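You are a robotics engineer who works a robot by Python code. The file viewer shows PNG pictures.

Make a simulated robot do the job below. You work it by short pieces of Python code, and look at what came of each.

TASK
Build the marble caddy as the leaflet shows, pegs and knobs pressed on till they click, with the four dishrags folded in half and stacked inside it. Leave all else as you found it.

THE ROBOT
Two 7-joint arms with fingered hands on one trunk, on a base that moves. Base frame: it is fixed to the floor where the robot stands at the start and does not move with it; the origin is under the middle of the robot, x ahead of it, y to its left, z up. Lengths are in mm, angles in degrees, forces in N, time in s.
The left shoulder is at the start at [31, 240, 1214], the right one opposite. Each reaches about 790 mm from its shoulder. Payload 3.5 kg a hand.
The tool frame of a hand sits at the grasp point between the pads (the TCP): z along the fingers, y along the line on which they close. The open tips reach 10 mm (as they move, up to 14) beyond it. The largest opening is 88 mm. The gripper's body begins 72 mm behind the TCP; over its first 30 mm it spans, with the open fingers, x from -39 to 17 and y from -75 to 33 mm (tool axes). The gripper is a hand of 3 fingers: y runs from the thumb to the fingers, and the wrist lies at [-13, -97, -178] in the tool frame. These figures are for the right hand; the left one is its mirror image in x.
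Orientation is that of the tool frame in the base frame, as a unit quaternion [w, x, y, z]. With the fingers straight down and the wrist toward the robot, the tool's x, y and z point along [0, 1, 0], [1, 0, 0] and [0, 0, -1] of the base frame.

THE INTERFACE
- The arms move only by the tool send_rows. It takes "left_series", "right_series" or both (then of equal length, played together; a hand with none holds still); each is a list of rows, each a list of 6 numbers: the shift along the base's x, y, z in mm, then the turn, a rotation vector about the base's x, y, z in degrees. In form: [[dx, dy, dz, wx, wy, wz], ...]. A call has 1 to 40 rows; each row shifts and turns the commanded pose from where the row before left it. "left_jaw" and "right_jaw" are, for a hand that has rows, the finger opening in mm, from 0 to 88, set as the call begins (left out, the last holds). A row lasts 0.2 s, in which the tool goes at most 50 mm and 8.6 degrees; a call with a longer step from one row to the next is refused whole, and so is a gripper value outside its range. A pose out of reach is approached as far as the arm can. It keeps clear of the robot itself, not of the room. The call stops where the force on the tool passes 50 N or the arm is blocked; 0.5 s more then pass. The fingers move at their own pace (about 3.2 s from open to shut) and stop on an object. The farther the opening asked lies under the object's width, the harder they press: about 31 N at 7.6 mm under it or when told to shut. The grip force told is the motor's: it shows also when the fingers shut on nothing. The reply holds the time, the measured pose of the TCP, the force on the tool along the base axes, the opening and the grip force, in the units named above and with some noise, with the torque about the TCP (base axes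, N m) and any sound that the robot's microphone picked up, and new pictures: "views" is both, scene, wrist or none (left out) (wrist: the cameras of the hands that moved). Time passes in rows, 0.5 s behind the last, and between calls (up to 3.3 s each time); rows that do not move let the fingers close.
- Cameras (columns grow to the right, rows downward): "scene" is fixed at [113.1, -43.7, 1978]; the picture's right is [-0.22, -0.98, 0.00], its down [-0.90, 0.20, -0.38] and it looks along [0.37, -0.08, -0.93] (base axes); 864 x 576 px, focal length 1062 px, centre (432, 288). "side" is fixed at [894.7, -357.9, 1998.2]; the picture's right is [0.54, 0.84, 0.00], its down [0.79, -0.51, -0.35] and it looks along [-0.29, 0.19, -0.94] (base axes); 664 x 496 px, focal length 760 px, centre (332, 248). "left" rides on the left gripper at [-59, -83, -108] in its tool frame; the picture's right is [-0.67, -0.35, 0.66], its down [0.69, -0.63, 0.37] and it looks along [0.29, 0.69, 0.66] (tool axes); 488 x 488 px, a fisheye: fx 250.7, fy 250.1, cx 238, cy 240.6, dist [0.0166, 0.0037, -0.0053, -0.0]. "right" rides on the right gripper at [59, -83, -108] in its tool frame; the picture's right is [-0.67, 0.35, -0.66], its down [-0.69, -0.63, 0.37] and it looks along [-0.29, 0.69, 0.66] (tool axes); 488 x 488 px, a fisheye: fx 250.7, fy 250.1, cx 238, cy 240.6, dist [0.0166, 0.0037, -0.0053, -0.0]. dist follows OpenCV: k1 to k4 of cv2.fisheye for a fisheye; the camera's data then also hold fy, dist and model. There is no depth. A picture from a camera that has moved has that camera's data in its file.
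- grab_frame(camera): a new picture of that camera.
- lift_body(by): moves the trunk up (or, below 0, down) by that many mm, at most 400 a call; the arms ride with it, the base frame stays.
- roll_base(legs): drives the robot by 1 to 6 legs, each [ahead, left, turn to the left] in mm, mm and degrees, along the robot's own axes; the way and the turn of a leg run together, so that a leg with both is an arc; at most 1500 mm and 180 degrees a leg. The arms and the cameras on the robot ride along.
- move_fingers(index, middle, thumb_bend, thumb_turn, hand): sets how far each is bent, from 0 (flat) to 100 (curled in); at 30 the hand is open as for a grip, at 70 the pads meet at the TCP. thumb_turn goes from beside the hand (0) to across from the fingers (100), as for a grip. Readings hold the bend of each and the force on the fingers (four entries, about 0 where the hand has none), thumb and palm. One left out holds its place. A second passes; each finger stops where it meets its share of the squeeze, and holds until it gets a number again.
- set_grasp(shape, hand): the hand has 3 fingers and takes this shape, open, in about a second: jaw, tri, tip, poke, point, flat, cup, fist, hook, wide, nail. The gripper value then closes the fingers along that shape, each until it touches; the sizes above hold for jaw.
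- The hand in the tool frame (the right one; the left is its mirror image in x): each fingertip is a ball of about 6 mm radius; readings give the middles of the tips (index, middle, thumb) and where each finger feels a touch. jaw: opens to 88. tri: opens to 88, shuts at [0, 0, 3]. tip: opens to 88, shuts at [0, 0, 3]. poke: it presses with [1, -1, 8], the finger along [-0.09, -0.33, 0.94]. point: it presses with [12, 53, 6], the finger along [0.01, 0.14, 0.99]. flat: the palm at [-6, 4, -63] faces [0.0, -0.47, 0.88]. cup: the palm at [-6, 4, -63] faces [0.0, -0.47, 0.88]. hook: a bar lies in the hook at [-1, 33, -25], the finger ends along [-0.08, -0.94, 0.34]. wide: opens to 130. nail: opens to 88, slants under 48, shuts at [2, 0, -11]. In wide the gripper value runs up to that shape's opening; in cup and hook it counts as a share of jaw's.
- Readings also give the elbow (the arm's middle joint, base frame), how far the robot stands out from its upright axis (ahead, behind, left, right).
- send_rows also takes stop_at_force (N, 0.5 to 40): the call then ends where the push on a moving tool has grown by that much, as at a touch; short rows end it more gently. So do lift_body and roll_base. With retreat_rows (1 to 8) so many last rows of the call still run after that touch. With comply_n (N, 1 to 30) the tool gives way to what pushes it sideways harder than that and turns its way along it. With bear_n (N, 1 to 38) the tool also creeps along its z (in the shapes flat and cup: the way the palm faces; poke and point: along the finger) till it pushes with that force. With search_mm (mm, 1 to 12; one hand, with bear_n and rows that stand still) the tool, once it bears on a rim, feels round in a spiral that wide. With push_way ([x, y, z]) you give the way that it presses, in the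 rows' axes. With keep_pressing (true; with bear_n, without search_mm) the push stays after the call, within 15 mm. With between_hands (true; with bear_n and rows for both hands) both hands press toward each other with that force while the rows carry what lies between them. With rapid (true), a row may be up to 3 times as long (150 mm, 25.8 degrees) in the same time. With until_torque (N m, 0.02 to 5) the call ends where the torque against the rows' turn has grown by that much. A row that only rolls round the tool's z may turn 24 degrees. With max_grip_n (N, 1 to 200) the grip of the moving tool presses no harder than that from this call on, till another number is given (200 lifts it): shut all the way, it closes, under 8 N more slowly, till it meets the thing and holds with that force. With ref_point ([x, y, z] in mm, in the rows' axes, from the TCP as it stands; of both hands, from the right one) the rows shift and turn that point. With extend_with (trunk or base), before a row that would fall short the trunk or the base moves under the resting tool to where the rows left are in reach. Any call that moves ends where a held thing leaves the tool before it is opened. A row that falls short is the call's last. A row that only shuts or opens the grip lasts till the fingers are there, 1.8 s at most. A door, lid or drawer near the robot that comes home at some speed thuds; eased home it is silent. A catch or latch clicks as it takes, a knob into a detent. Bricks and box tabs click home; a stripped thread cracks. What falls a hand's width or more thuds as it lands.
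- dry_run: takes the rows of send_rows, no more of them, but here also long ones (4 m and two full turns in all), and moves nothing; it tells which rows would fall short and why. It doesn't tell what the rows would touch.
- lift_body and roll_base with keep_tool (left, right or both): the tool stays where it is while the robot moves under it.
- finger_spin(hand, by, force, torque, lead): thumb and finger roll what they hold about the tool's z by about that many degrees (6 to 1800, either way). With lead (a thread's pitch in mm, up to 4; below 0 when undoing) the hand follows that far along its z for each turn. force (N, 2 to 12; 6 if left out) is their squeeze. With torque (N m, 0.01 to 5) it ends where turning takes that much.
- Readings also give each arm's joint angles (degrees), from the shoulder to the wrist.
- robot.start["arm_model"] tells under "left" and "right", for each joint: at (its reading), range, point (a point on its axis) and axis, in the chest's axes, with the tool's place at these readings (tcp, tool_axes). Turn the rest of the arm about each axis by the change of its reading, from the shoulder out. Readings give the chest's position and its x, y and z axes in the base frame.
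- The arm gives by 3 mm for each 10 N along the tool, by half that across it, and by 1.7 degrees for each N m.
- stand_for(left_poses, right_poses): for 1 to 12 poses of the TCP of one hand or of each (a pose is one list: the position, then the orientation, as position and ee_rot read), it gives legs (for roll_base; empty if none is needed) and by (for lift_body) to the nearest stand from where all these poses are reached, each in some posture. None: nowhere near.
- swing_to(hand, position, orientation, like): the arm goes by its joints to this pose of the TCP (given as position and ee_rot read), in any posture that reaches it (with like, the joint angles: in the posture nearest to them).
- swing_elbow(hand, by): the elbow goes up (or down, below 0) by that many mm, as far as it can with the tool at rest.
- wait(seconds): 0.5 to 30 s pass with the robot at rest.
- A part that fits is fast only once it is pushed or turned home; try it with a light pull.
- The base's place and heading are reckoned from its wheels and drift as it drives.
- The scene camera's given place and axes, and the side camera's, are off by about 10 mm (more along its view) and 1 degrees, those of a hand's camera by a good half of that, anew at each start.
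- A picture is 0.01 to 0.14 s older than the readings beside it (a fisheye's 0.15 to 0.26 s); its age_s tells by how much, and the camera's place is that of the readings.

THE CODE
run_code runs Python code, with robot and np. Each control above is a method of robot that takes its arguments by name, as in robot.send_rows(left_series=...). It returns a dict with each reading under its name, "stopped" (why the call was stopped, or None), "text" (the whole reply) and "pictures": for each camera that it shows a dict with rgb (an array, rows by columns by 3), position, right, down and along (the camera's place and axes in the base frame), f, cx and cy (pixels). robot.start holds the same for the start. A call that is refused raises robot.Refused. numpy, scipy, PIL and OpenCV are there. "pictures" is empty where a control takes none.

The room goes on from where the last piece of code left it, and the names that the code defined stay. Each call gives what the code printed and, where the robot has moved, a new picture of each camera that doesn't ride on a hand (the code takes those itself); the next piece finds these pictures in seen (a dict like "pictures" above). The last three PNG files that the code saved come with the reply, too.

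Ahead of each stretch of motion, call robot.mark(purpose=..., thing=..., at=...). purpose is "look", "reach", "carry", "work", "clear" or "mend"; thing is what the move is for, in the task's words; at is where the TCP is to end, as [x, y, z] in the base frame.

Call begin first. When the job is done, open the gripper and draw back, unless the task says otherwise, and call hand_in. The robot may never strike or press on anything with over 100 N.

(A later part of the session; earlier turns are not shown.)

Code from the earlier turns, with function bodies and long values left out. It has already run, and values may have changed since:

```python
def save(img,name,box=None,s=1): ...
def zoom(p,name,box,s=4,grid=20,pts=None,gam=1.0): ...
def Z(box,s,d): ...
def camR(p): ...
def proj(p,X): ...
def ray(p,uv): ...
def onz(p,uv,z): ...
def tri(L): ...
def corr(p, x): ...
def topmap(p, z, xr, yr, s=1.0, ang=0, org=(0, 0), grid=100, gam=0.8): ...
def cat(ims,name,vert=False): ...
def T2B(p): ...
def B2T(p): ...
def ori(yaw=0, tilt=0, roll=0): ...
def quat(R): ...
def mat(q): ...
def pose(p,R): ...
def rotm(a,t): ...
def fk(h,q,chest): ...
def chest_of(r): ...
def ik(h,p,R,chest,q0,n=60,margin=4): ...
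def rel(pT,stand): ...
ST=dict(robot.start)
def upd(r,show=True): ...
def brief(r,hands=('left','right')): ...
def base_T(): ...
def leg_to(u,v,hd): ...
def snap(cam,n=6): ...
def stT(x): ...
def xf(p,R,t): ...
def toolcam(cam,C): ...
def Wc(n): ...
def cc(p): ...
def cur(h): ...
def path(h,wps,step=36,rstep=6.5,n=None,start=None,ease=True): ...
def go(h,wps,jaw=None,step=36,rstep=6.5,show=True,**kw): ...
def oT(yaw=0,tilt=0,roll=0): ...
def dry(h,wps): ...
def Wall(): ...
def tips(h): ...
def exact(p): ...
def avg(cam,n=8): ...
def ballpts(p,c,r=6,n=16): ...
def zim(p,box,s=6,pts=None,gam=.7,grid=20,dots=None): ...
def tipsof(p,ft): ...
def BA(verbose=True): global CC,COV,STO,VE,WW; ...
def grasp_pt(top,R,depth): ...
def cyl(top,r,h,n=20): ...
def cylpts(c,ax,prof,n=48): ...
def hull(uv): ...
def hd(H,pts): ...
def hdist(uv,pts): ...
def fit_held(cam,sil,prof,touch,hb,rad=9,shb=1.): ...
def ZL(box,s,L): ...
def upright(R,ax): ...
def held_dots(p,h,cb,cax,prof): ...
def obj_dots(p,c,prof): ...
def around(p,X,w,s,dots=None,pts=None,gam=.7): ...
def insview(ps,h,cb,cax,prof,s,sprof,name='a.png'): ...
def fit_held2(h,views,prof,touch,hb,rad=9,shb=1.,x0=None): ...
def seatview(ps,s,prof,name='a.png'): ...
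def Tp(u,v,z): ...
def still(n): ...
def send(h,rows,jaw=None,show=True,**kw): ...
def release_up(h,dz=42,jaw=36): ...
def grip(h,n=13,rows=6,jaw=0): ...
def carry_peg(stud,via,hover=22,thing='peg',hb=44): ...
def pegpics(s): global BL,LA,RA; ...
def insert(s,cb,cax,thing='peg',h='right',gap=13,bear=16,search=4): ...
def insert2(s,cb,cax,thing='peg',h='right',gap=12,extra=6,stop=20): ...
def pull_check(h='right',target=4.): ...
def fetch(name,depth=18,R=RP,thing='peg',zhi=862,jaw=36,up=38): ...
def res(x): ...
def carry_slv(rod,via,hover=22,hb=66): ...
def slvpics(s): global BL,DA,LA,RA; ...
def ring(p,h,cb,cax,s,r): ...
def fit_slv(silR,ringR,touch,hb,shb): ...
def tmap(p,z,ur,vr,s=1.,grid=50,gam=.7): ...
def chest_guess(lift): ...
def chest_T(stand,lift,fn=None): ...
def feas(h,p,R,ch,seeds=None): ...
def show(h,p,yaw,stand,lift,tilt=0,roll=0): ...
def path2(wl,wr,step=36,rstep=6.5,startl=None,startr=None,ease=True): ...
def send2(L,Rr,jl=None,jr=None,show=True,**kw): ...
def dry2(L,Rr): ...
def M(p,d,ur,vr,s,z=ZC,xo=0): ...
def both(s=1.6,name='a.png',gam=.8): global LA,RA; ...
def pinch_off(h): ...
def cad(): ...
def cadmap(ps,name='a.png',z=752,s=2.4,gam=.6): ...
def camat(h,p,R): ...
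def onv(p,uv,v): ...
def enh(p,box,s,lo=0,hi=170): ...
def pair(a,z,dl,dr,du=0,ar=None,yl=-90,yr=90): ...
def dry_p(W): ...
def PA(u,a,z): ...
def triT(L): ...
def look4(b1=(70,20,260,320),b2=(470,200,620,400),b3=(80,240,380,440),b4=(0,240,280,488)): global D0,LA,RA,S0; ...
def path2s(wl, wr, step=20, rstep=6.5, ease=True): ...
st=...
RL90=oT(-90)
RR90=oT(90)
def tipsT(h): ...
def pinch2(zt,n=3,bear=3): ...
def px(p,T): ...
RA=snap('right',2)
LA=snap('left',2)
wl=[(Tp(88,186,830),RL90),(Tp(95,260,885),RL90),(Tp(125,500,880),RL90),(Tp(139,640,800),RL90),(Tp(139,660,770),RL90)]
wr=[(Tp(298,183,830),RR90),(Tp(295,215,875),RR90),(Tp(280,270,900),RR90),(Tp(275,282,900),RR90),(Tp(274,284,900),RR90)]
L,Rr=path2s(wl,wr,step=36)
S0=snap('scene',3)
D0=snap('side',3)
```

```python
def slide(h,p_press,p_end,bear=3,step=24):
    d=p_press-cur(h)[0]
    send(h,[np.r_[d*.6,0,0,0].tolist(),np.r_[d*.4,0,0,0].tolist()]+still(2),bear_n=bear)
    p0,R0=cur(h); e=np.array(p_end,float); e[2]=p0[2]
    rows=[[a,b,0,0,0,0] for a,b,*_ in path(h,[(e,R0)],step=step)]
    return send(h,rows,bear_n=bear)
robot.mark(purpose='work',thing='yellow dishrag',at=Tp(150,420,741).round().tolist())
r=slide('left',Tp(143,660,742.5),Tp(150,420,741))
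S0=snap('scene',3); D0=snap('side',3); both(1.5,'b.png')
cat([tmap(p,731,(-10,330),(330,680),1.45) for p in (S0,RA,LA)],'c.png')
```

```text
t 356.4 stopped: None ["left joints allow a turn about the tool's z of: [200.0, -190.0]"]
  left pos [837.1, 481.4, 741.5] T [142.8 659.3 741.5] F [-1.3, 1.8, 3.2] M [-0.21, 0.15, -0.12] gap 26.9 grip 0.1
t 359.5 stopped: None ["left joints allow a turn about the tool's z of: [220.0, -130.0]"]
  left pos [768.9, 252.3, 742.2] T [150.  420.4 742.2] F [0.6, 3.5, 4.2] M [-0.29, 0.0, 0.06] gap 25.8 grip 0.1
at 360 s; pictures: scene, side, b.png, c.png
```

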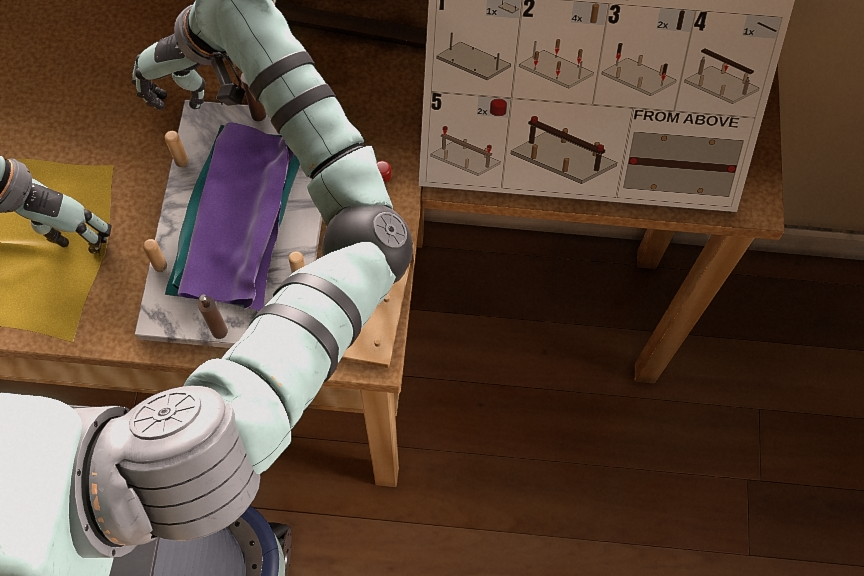

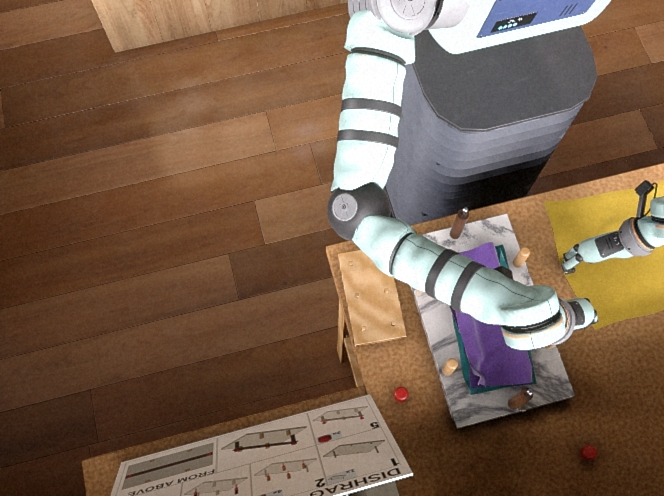

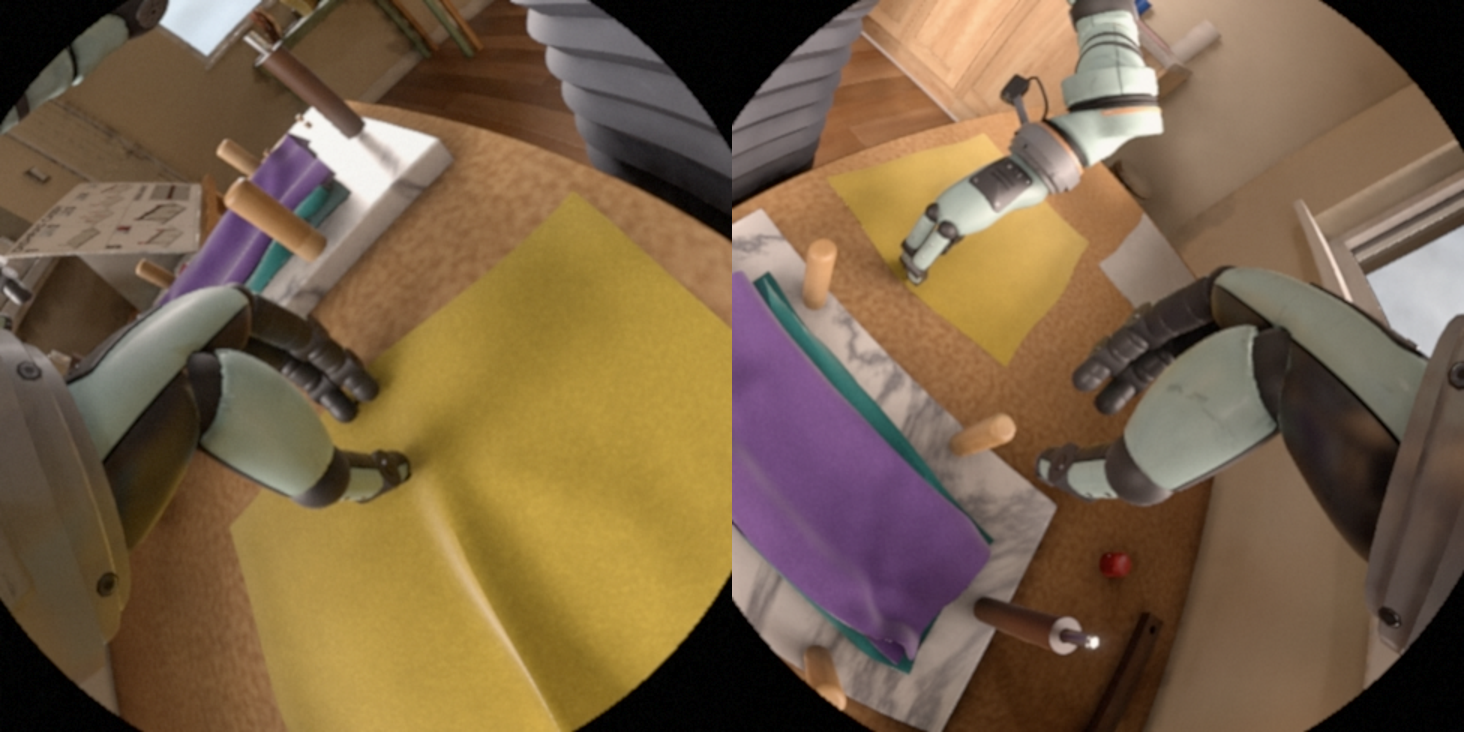

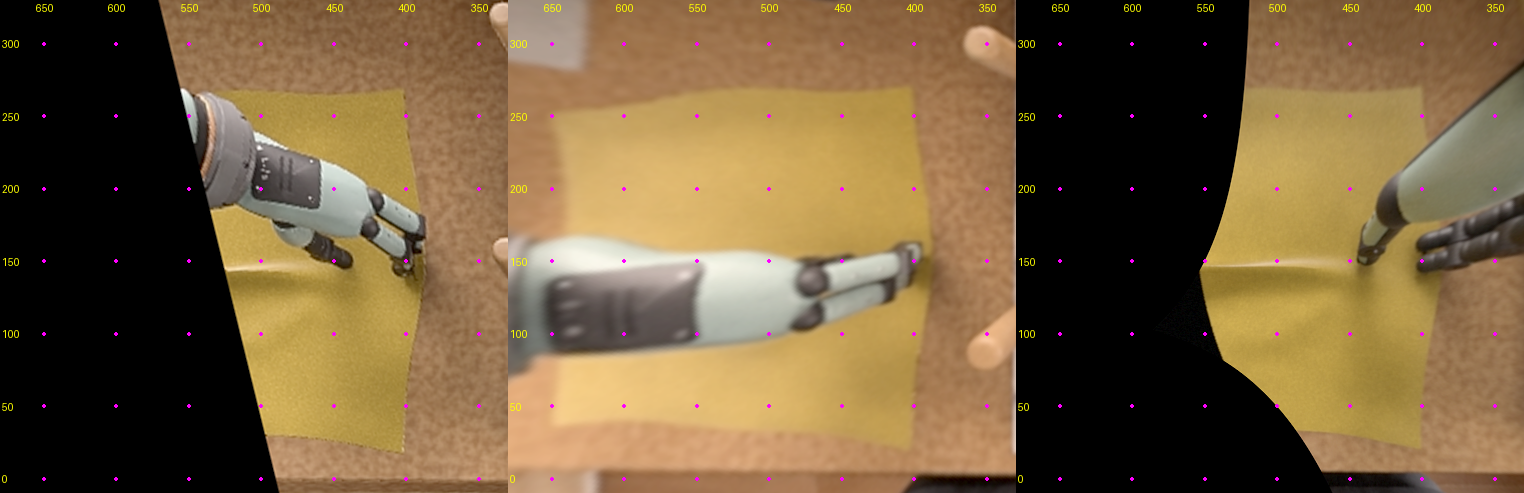

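```python
RLp=oT(-95)
wl=[(Tp(140,422,768),RL90),(Tp(60,429,772),RLp),(Tp(38,430,760),RLp),(Tp(37,430,746),RLp)]
wr=[(Tp(266,345,880),RR90),(Tp(256,418,820),RR90),(Tp(253,429,775),RR90),(Tp(253,429.5,746),RR90)]
L,Rr=path2s(wl,wr,step=34); print(len(L),dry2(L,Rr))
robot.mark(purpose='reach',thing='yellow dishrag',at=wl[-1][0].round().tolist())
r=send2(L,Rr,29,29)
LA=snap('left',3); RA=snap('right',3)
print(tipsT('left'),tipsT('right'))
cat([tmap(LA,731,(-5,95),(380,480),7,grid=10),tmap(RA,731,(205,305),(380,480),7,grid=10)],'c.png')
```

```text
9 ['every row is in reach', 'left fingertips at the last pose, as now bent (base frame): [[653.0, 281.0, 740.0], [666.0, 276.0, 741.0], [673.0, 315.0, 742.0]]']
t 361.7 stopped: None ["left joints allow a turn about the tool's z of: [240.0, -130.0]", "right joints allow a turn about the tool's z of: [120.0, -30.0]"]
  left pos [665.0, 296.9, 744.3] T [ 37.3 430.1 744.3] F [-1.1, -0.2, -1.1] M [0.02, -0.06, -0.01] gap 29.2 grip 0.0
  right pos [869.1, 228.5, 745.6] T [252.6 429.2 745.6] F [-0.6, -0.1, 0.4] M [-0.12, -0.09, -0.2] gap 27.9 grip 0.0
  elbows [-33. 799. 941.] [ 44. 145. 940.] q [46.1, 47.6, -62.4, 121.6, 82.9, -64.9, -4.7] [62.7, 14.1, -43.2, 60.7, 94.6, -78.2, -29.0]
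[[ 30.5 408.3 741.2]
 [ 44.1 408.8 740.2]
 [ 39.1 451.4 742. ]] [[246.9 449.4 742.1]
 [261.3 451.1 742.4]
 [252.9 407.9 743.9]]
at 362 s; pictures: scene, side, c.png
```

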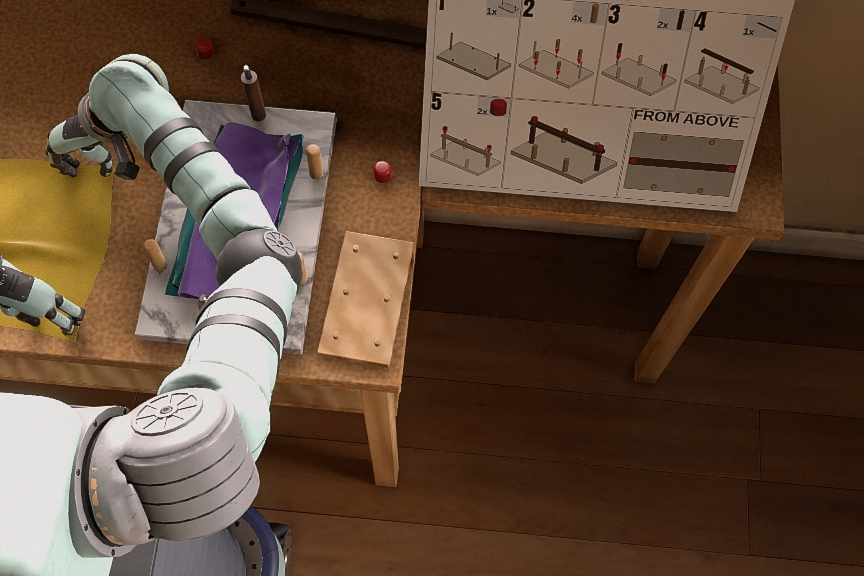

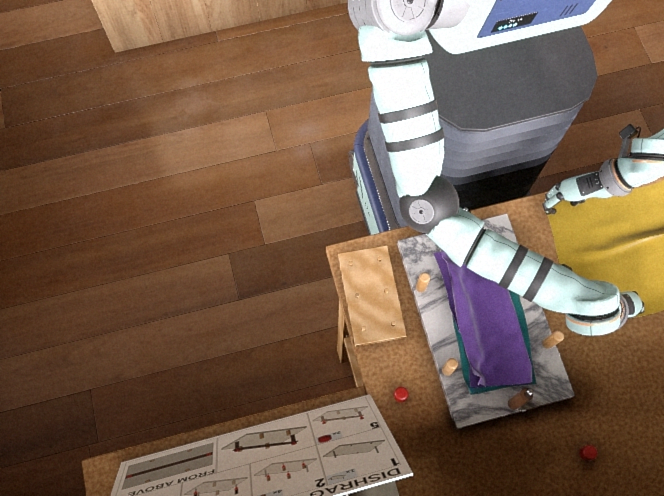

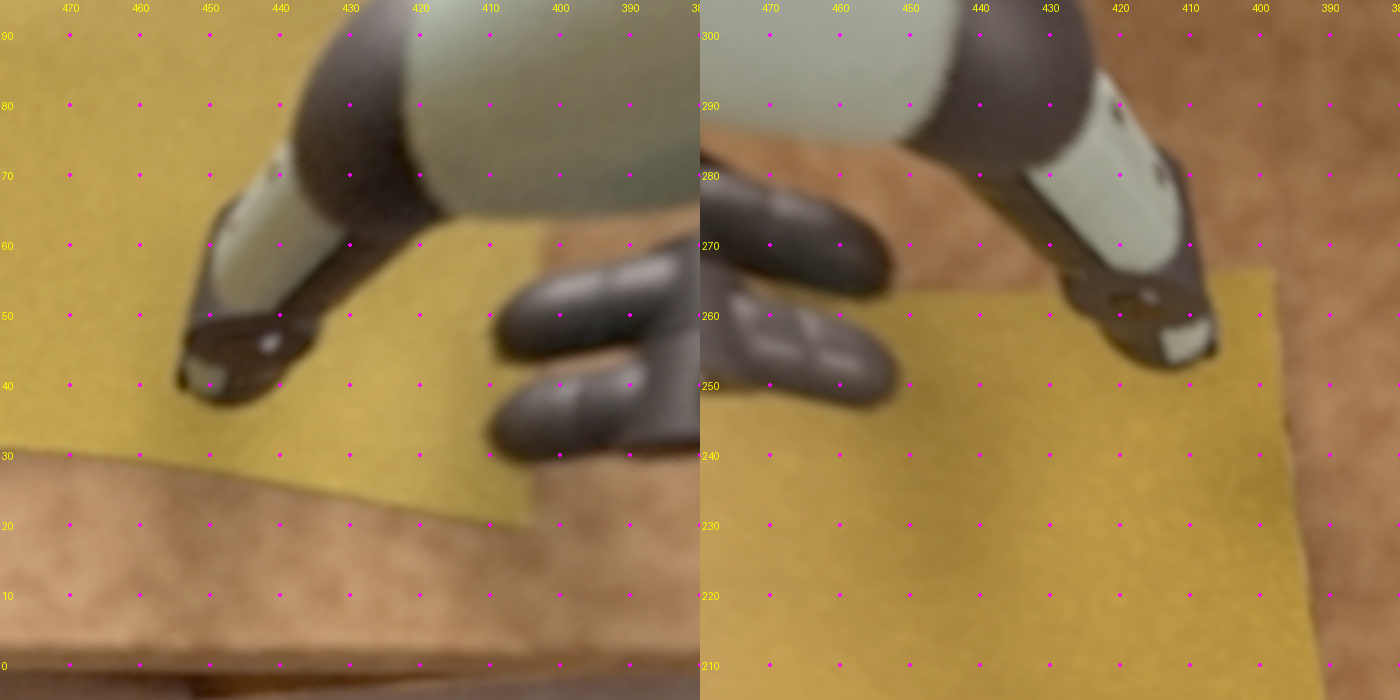

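```python
def pinch2b(pl,pr,n=3,bear=3.5):
    dl=pl-cur('left')[0]; dr=pr-cur('right')[0]
    send2([np.r_[dl,0,0,0].tolist()]+still(n),[np.r_[dr,0,0,0].tolist()]+still(n),bear_n=bear)
    print(tipsT('left'),tipsT('right'))
    return send2(still(7),still(7),0,0,bear_n=bear,max_grip_n=15)
robot.mark(purpose='work',thing='yellow dishrag',at=Tp(37,432,741).round().tolist())
r=pinch2b(Tp(37.5,432.5,742.5),Tp(251,427.5,742.5))
print(ST['left_fingertips'],ST['right_fingertips'])
both(1.5,'b.png')
```

```text
t 363.0 stopped: None ["left joints allow a turn about the tool's z of: [240.0, -130.0]", "right joints allow a turn about the tool's z of: [120.0, -30.0]"]
  left pos [665.3, 298.0, 741.9] T [ 37.3 431.2 741.9] F [-0.6, -0.8, 6.6] M [-0.07, -0.05, 0.08] gap 28.6 grip 0.2
  right pos [867.3, 227.6, 740.6] T [251.2 427.8 740.6] F [0.5, 0.2, 3.8] M [0.1, 0.26, -0.18] gap 29.6 grip 0.0
  elbows [-34. 799. 940.] [ 42. 144. 937.] q [45.8, 47.7, -62.5, 121.3, 82.7, -64.4, -5.5] [62.1, 14.0, -43.2, 60.5, 94.2, -77.6, -29.9]
[[ 31.1 412.3 738.7]
 [ 44.7 409.6 739.4]
 [ 39.1 452.8 739.3]] [[245.9 447.9 738.2]
 [259.9 449.6 737.5]
 [251.4 406.5 738.9]]
t 366.8 stopped: None ["left joints allow a turn about the tool's z of: [240.0, -130.0]", "right joints allow a turn about the tool's z of: [120.0, -30.0]"]
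  left pos [665.7, 299.3, 741.4] T [ 37.3 432.6 741.4] F [0.4, 3.9, 2.3] M [-0.43, 0.06, 0.06] gap 0.0 grip 15.2
  right pos [867.1, 227.5, 741.0] T [251.  427.6 741. ] F [-0.3, -2.1, 3.7] M [-0.11, 0.36, -0.22] gap 0.0 grip 14.9
  elbows [-33. 799. 941.] [ 43. 145. 938.] q [46.0, 47.8, -62.7, 121.3, 82.8, -64.7, -5.1] [62.2, 14.0, -43.3, 60.5, 94.2, -77.7, -29.6]
[[-5.7, -0.9, 2.2], [9.4, -0.7, 2.3], [1.3, -10.9, 1.2]] [[6.3, 1.3, 3.5], [-11.0, -0.3, 3.0], [-0.2, -7.3, 2.5]]
at 367 s; pictures: scene, side, b.png
```

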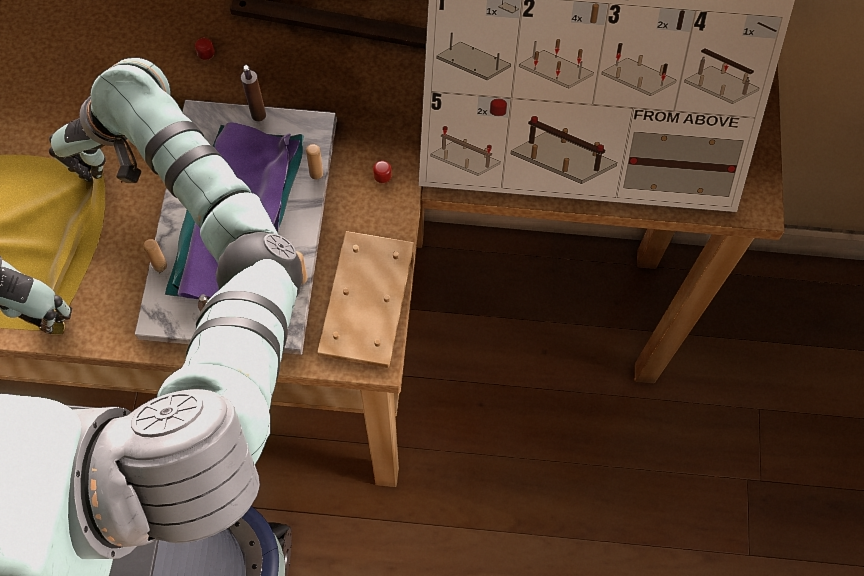

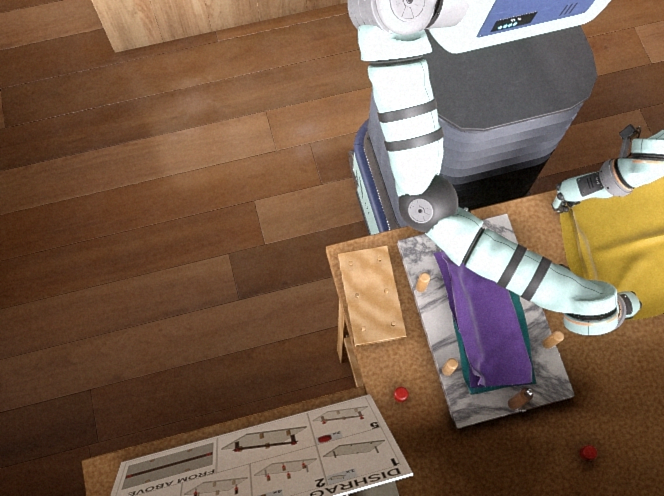

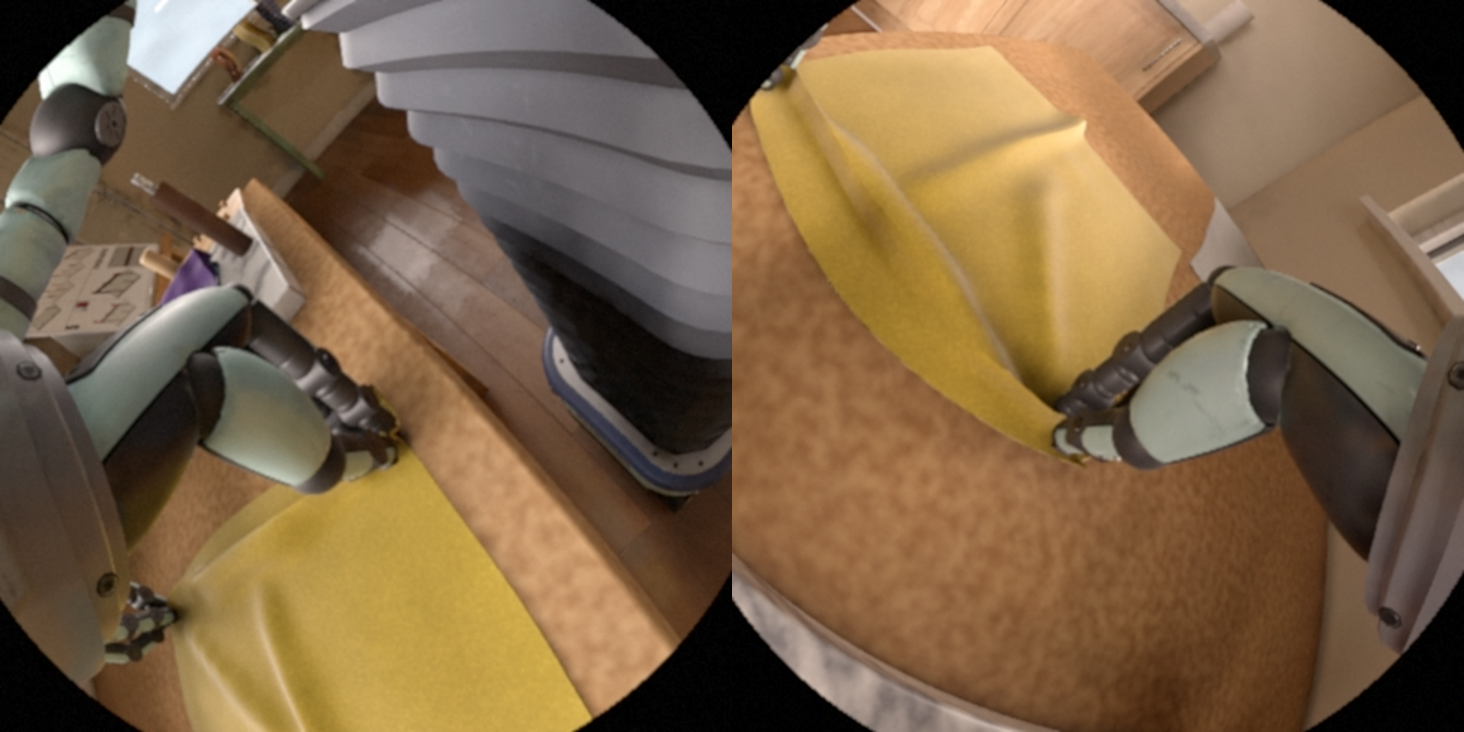

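```python
wl=[(Tp(38,433,790),RLp),(Tp(42,430,900),oT(-93)),(Tp(62,400,1005),RL90),(Tp(86,340,1052),RL90),(Tp(94,260,1056),RL90),(Tp(95,185,1042),RL90),(Tp(95,146,1012),RL90),(Tp(95,140,998),RL90)]
wr=[(Tp(251,429,790),RR90),(Tp(254.5,428,900),RR90),(Tp(274,400,1005),RR90),(Tp(298,340,1052),RR90),(Tp(306,260,1056),RR90),(Tp(307,187,1042),RR90),(Tp(307,150,1012),RR90),(Tp(307,144,998),RR90)]
L,Rr=path2s(wl,wr,step=22); print(len(L),dry2(L,Rr))
robot.mark(purpose='carry',thing='yellow dishrag',at=wl[-1][0].round().tolist())
r=send2(L,Rr)
```

```text
30 ['every row is in reach', 'left fingertips at the last pose, as now bent (base frame): [[625.0, 7.0, 993.0], [638.0, 2.0, 993.0], [633.0, 14.0, 993.0]]']
t 374.0 stopped: None ["left joints allow a turn about the tool's z of: [40.0, -60.0]", "right joints allow a turn about the tool's z of: [160.0, -30.0]"]
  left pos [628.6, 3.9, 994.8] T [ 94.8 140.5 994.8] F [-0.7, -0.2, -1.2] M [-0.03, -0.02, -0.01] gap 0.0 grip 14.9
  right pos [831.6, -59.0, 996.8] T [307.3 144.5 996.8] F [0.2, -0.7, -0.4] M [0.06, 0.0, -0.09] gap 0.0 grip 15.4
  elbows [  86.  522. 1129.] [  53.  -13. 1079.] q [103.4, 8.0, -63.0, 80.1, 106.8, -74.0, 23.2] [76.0, 51.0, -30.0, 63.6, 141.1, -120.2, -20.8]
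at 374 s; pictures: scene, side
```

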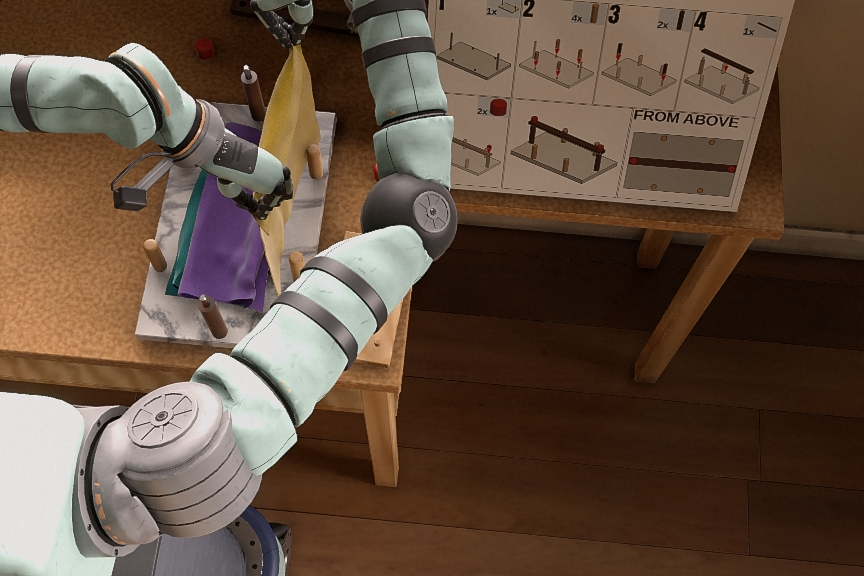

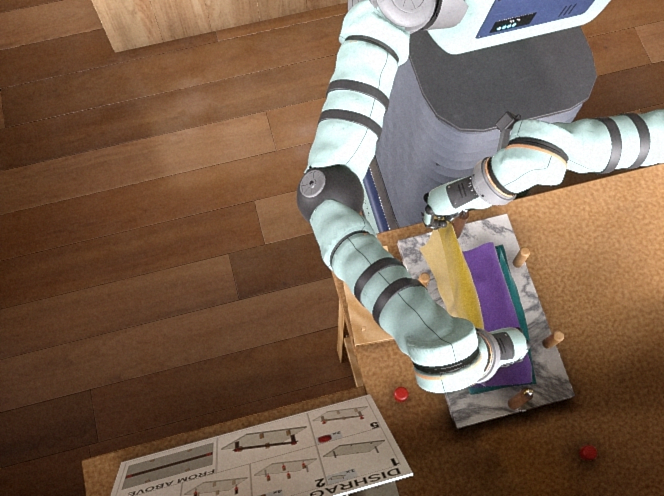

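```python
look4(b1=(200,100,350,340),b2=(380,180,580,440),b3=(200,270,440,440),b4=(0,130,200,380)); print(ST['left_fingertips'],ST['right_fingertips'])
```

```text
[[-5.7, -0.9, 2.2], [9.4, -0.7, 2.3], [1.4, -11.2, 1.8]] [[6.3, 1.3, 3.5], [-11.0, -0.3, 3.0], [-0.2, -7.3, 2.5]]
at 374 s; pictures: a.png, b.png
```

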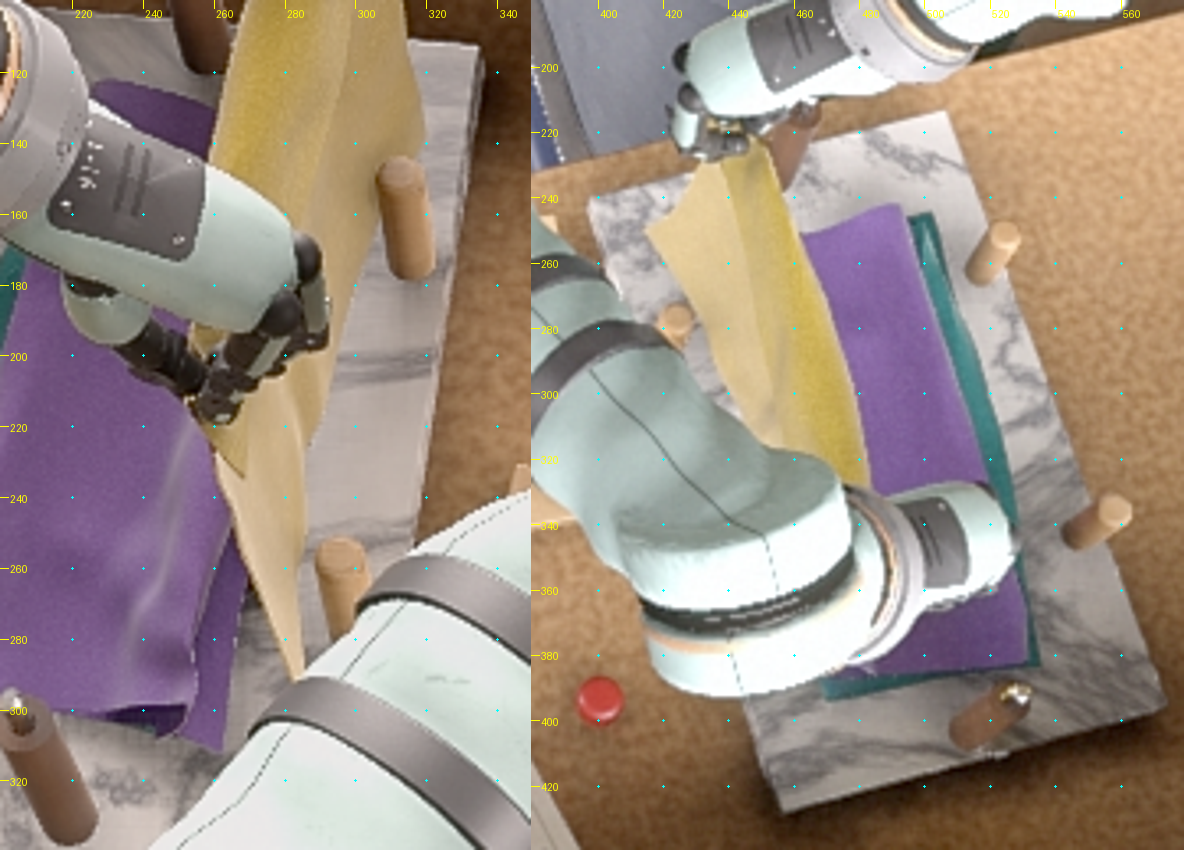

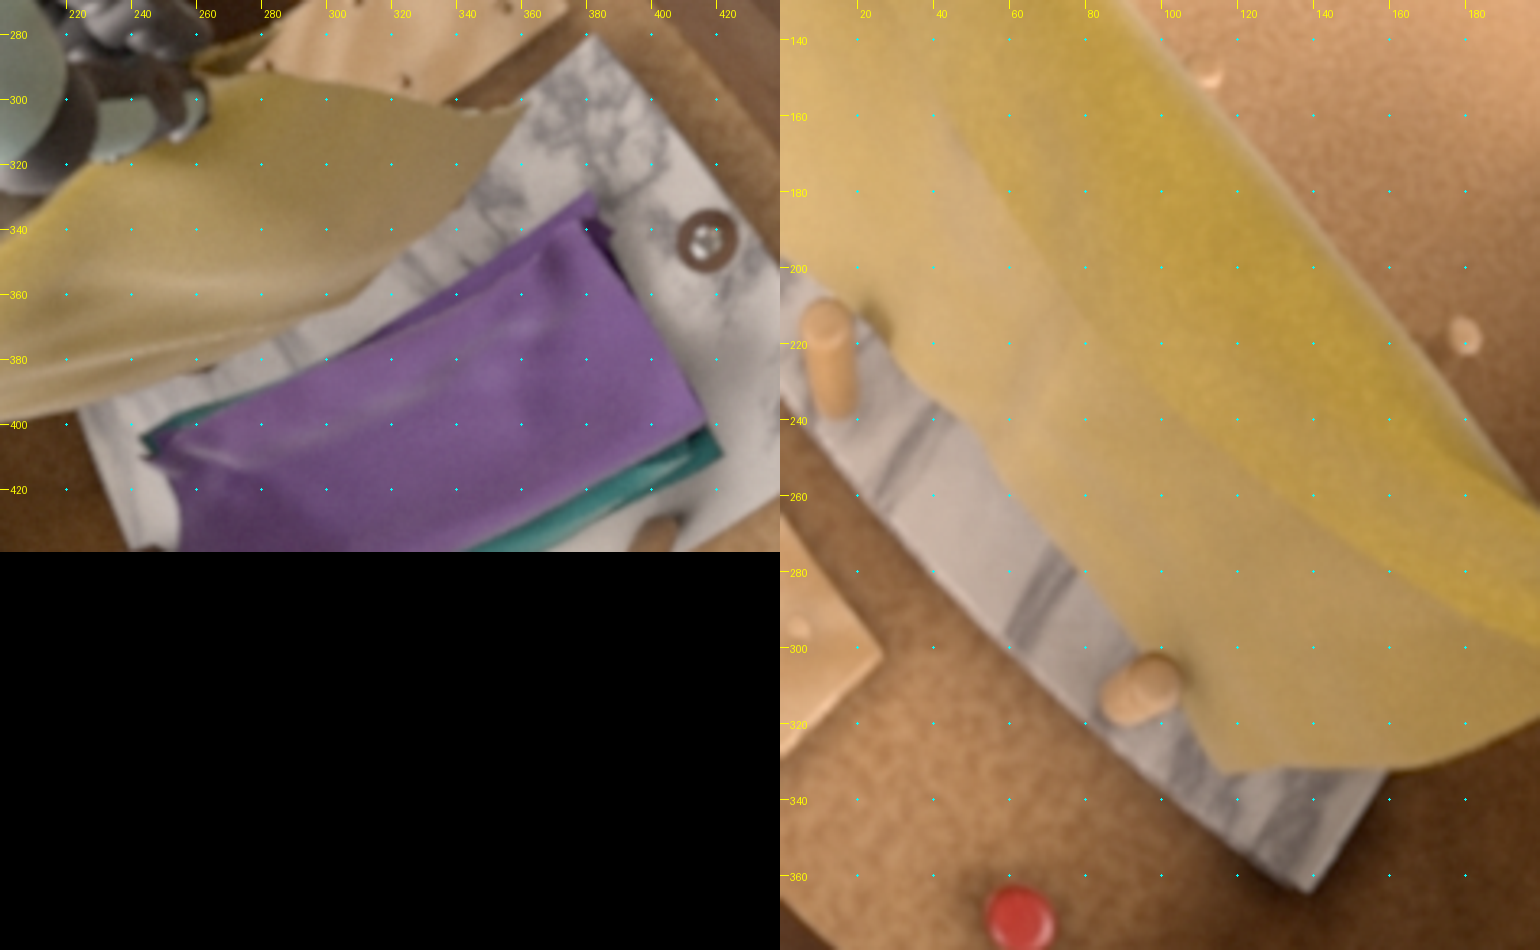

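```python
print('near',triT([(D0,(414.5,250)),(LA,(363,301))]))
print('far',triT([(S0,(320.5,141)),(RA,(116.5,333))]))
for z in (765,775,785): print(z,[B2T(onz(cc(LA),uv,z))[:2].round().tolist() for uv in [(342,333),(320,350),(300,365),(265,383)]],[B2T(onz(cc(RA),uv,z))[:2].round().tolist() for uv in [(20,212),(45,238),(62,263),(90,294)]],[B2T(onz(cc(D0),uv,z))[:2].round().tolist() for uv in [(428,275),(436,296),(447,313)]])
print('purple ridge near',triT([(S0,(253.5,298)),(LA,(376,338))]),'fold near',triT([(S0,(179,293)),(LA,(417,400))]))
```

```text
near (array([ 65.5, 132.9, 787.6]), [[0.1, 0.1], [0.0, -0.1]])
far (array([316.5, 129.5, 755.9]), [[-1.1, -0.3], [-0.8, 0.8]])
765 [[116.0, 143.0], [156.0, 144.0], [193.0, 146.0], [261.0, 140.0]] [[110.0, 153.0], [162.0, 156.0], [202.0, 150.0], [257.0, 146.0]] [[108.0, 146.0], [148.0, 148.0], [182.0, 157.0]]
775 [[114.0, 146.0], [152.0, 146.0], [189.0, 148.0], [254.0, 143.0]] [[115.0, 150.0], [165.0, 153.0], [204.0, 147.0], [257.0, 144.0]] [[111.0, 144.0], [151.0, 146.0], [184.0, 155.0]]
785 [[112.0, 148.0], [149.0, 149.0], [184.0, 150.0], [248.0, 145.0]] [[119.0, 147.0], [168.0, 150.0], [206.0, 144.0], [257.0, 141.0]] [[114.0, 142.0], [153.0, 144.0], [186.0, 152.0]]
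purple ridge near (array([ 81.4, 179.1, 770.5]), [[0.5, -0.5], [0.6, -0.0]]) fold near (array([ 85.8, 277.6, 751.8]), [[-0.8, 0.2], [-0.6, -0.3]])
at 374 s; pictures: none, as the robot has not moved
```

```python
wl=[(Tp(99,146,988),RL90),(Tp(100,166,983),RL90),(Tp(100,189,976),RL90),(Tp(100,216,950),RL90),(Tp(100,276,877),RL90)]
wr=[(Tp(311,147,991),RR90),(Tp(312,163,987),RR90),(Tp(312,184,980),RR90),(Tp(312,210,954),RR90),(Tp(312,268,881),RR90)]
L,Rr=path2s(wl,wr,step=13); print(len(L),dry2(L,Rr))
robot.mark(purpose='work',thing='yellow dishrag',at=wl[-1][0].round().tolist())
r=send2(L,Rr)
S0=snap('scene',3); D0=snap('side',3); both(1.5,'b.png')
cadmap([S0,D0,LA],'a.png',s=2.2,z=768)
```

```text
17 ['every row is in reach', 'left fingertips at the last pose, as now bent (base frame): [[672.0, 134.0, 875.0], [685.0, 129.0, 875.0], [682.0, 141.0, 875.0]]']
t 378.3 stopped: None ["left joints allow a turn about the tool's z of: [110.0, -100.0]", "right joints allow a turn about the tool's z of: [140.0, -40.0]"]
  left pos [676.5, 131.1, 877.1] T [100.3 276.3 877.1] F [0.0, 0.3, -2.2] M [-0.04, 0.11, -0.01] gap 0.0 grip 15.1
  right pos [874.8, 56.6, 880.9] T [312.  267.8 880.9] F [-0.3, 0.2, -0.3] M [-0.07, -0.07, -0.16] gap 0.0 grip 14.5
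  elbows [  87.  660. 1042.] [  65.   52. 1009.] q [81.6, 28.6, -68.4, 106.0, 93.2, -67.4, 20.0] [69.3, 34.4, -32.9, 64.9, 118.5, -101.6, -26.3]
at 379 s; pictures: scene, side, b.png, a.png
```

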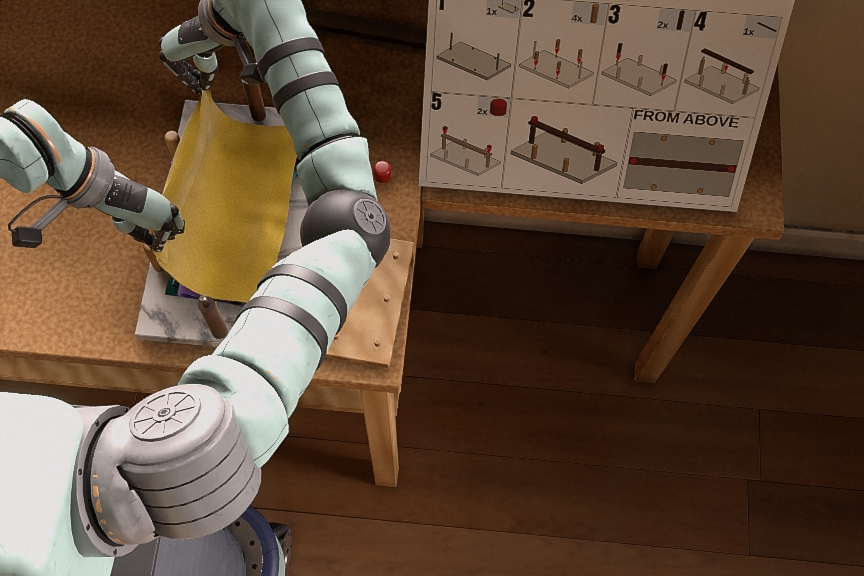

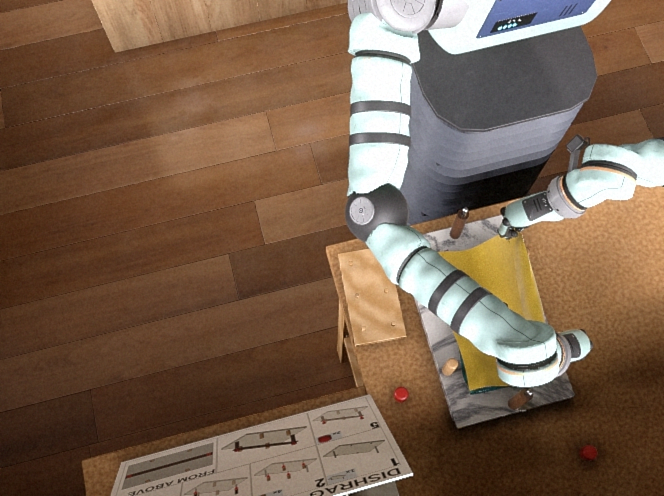

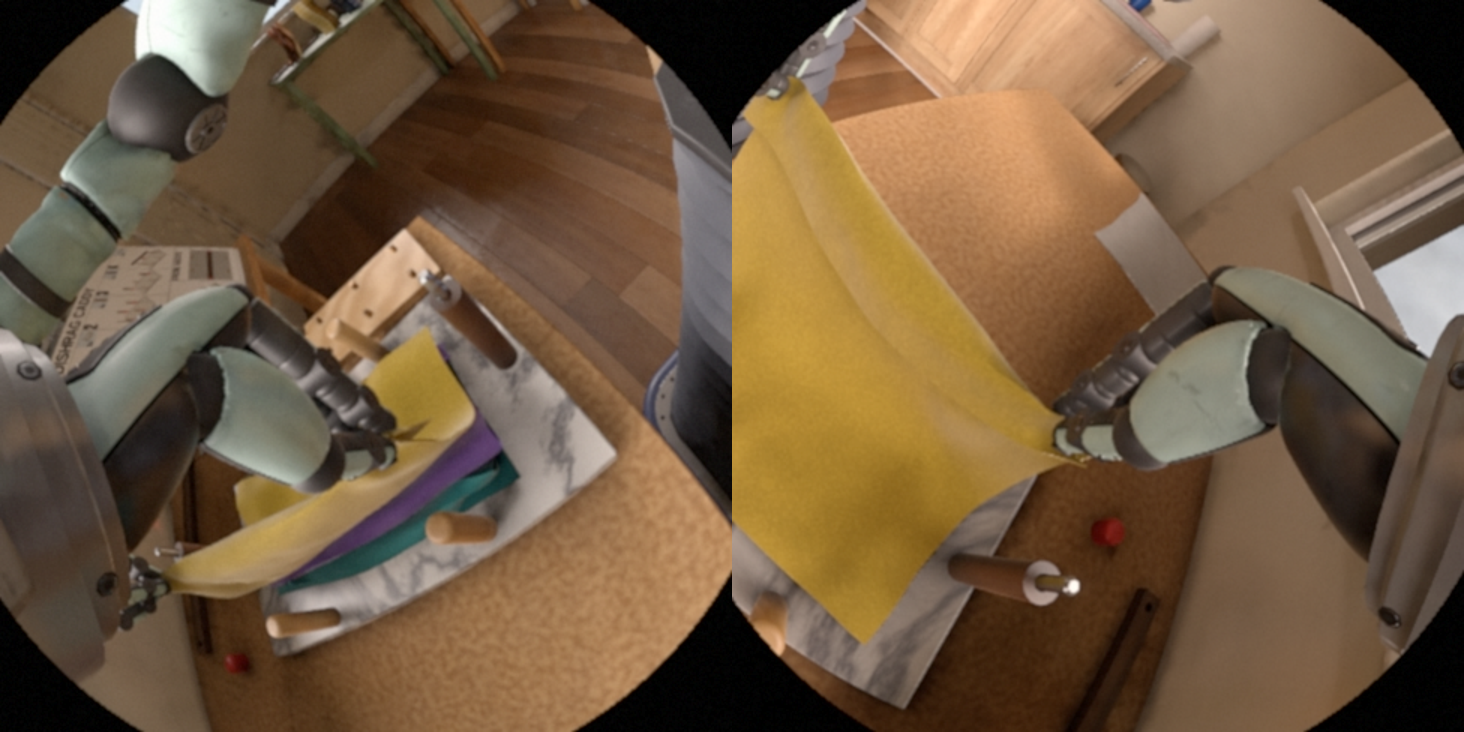

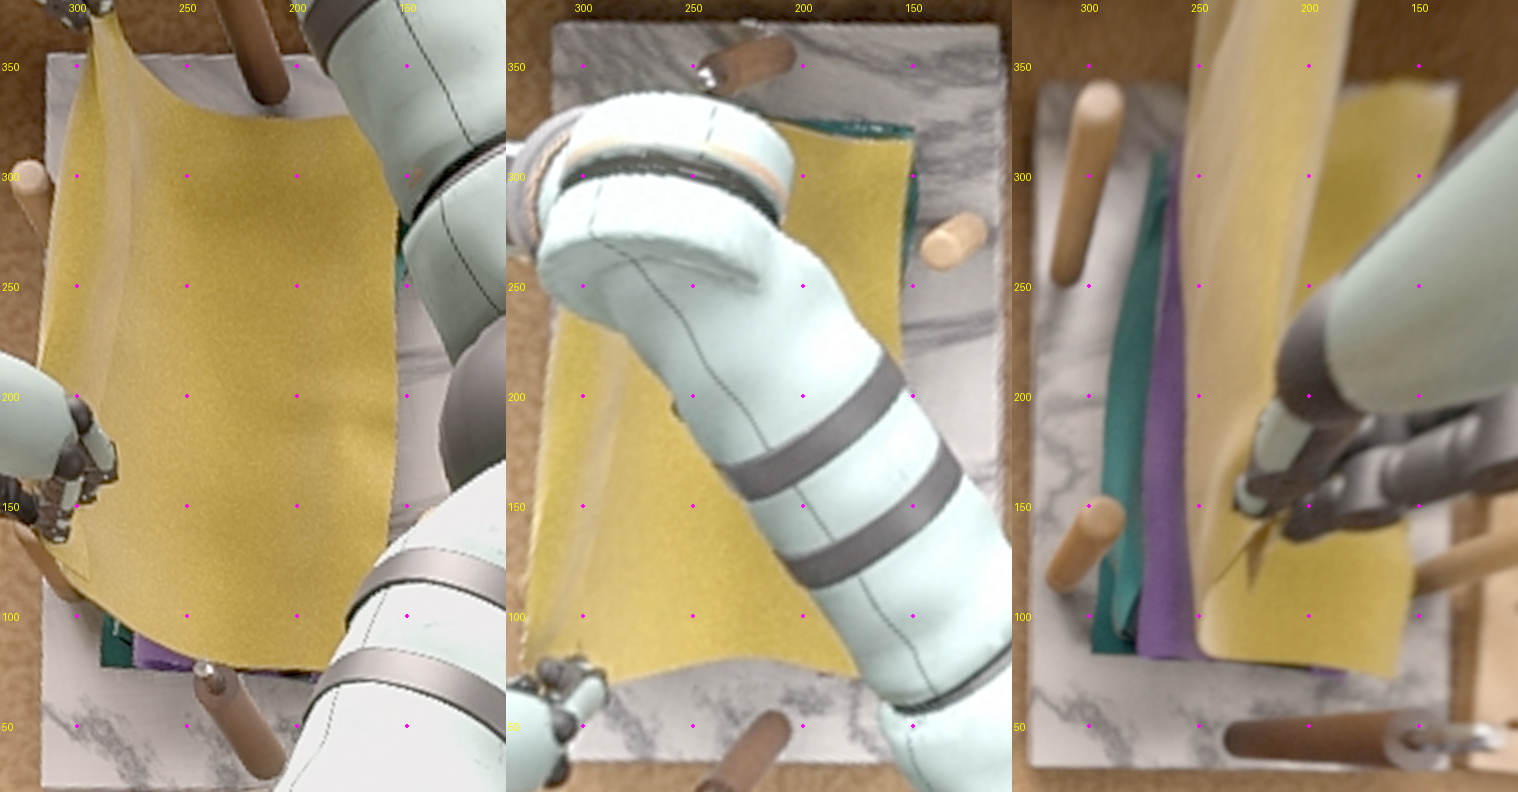

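```python
wl=[(Tp(98,262,867),RL90),(Tp(95,230,857),RL90),(Tp(91,198,829),RL90),(Tp(88,172,793),RL90)]
wr=[(Tp(310,258,871),RR90),(Tp(307,228,860),RR90),(Tp(303.5,198,833),RR90),(Tp(301,174,797),RR90)]
L,Rr=path2s(wl,wr,step=16); print(len(L),dry2(L,Rr))
robot.mark(purpose='work',thing='yellow dishrag',at=wl[-1][0].round().tolist())
r=send2(L,Rr)
S0=snap('scene',3); D0=snap('side',3); both(1.5,'b.png')
cadmap([S0,D0,RA],'a.png',s=2.2,z=772)
```

```text
11 ['every row is in reach', 'left fingertips at the last pose, as now bent (base frame): [[628.0, 39.0, 791.0], [641.0, 34.0, 791.0], [637.0, 45.0, 791.0]]']
t 381.9 stopped: None ["left joints allow a turn about the tool's z of: [60.0, -90.0]", "right joints allow a turn about the tool's z of: [130.0, -40.0]"]
  left pos [631.4, 35.8, 792.7] T [ 87.4 171.6 792.7] F [-0.8, 1.5, -1.4] M [-0.25, -0.01, 0.05] gap 0.0 grip 15.1
  right pos [835.6, -29.3, 797.2] T [301.7 173.9 797.2] F [1.2, 0.2, -0.6] M [-0.15, 0.37, -0.22] gap 0.0 grip 14.8
  elbows [ 66. 554. 993.] [ 30.  16. 970.] q [78.4, 6.7, -74.2, 82.1, 82.1, -60.1, 15.0] [57.9, 37.9, -26.7, 60.6, 116.7, -101.3, -41.6]
at 383 s; pictures: scene, side, b.png, a.png
```

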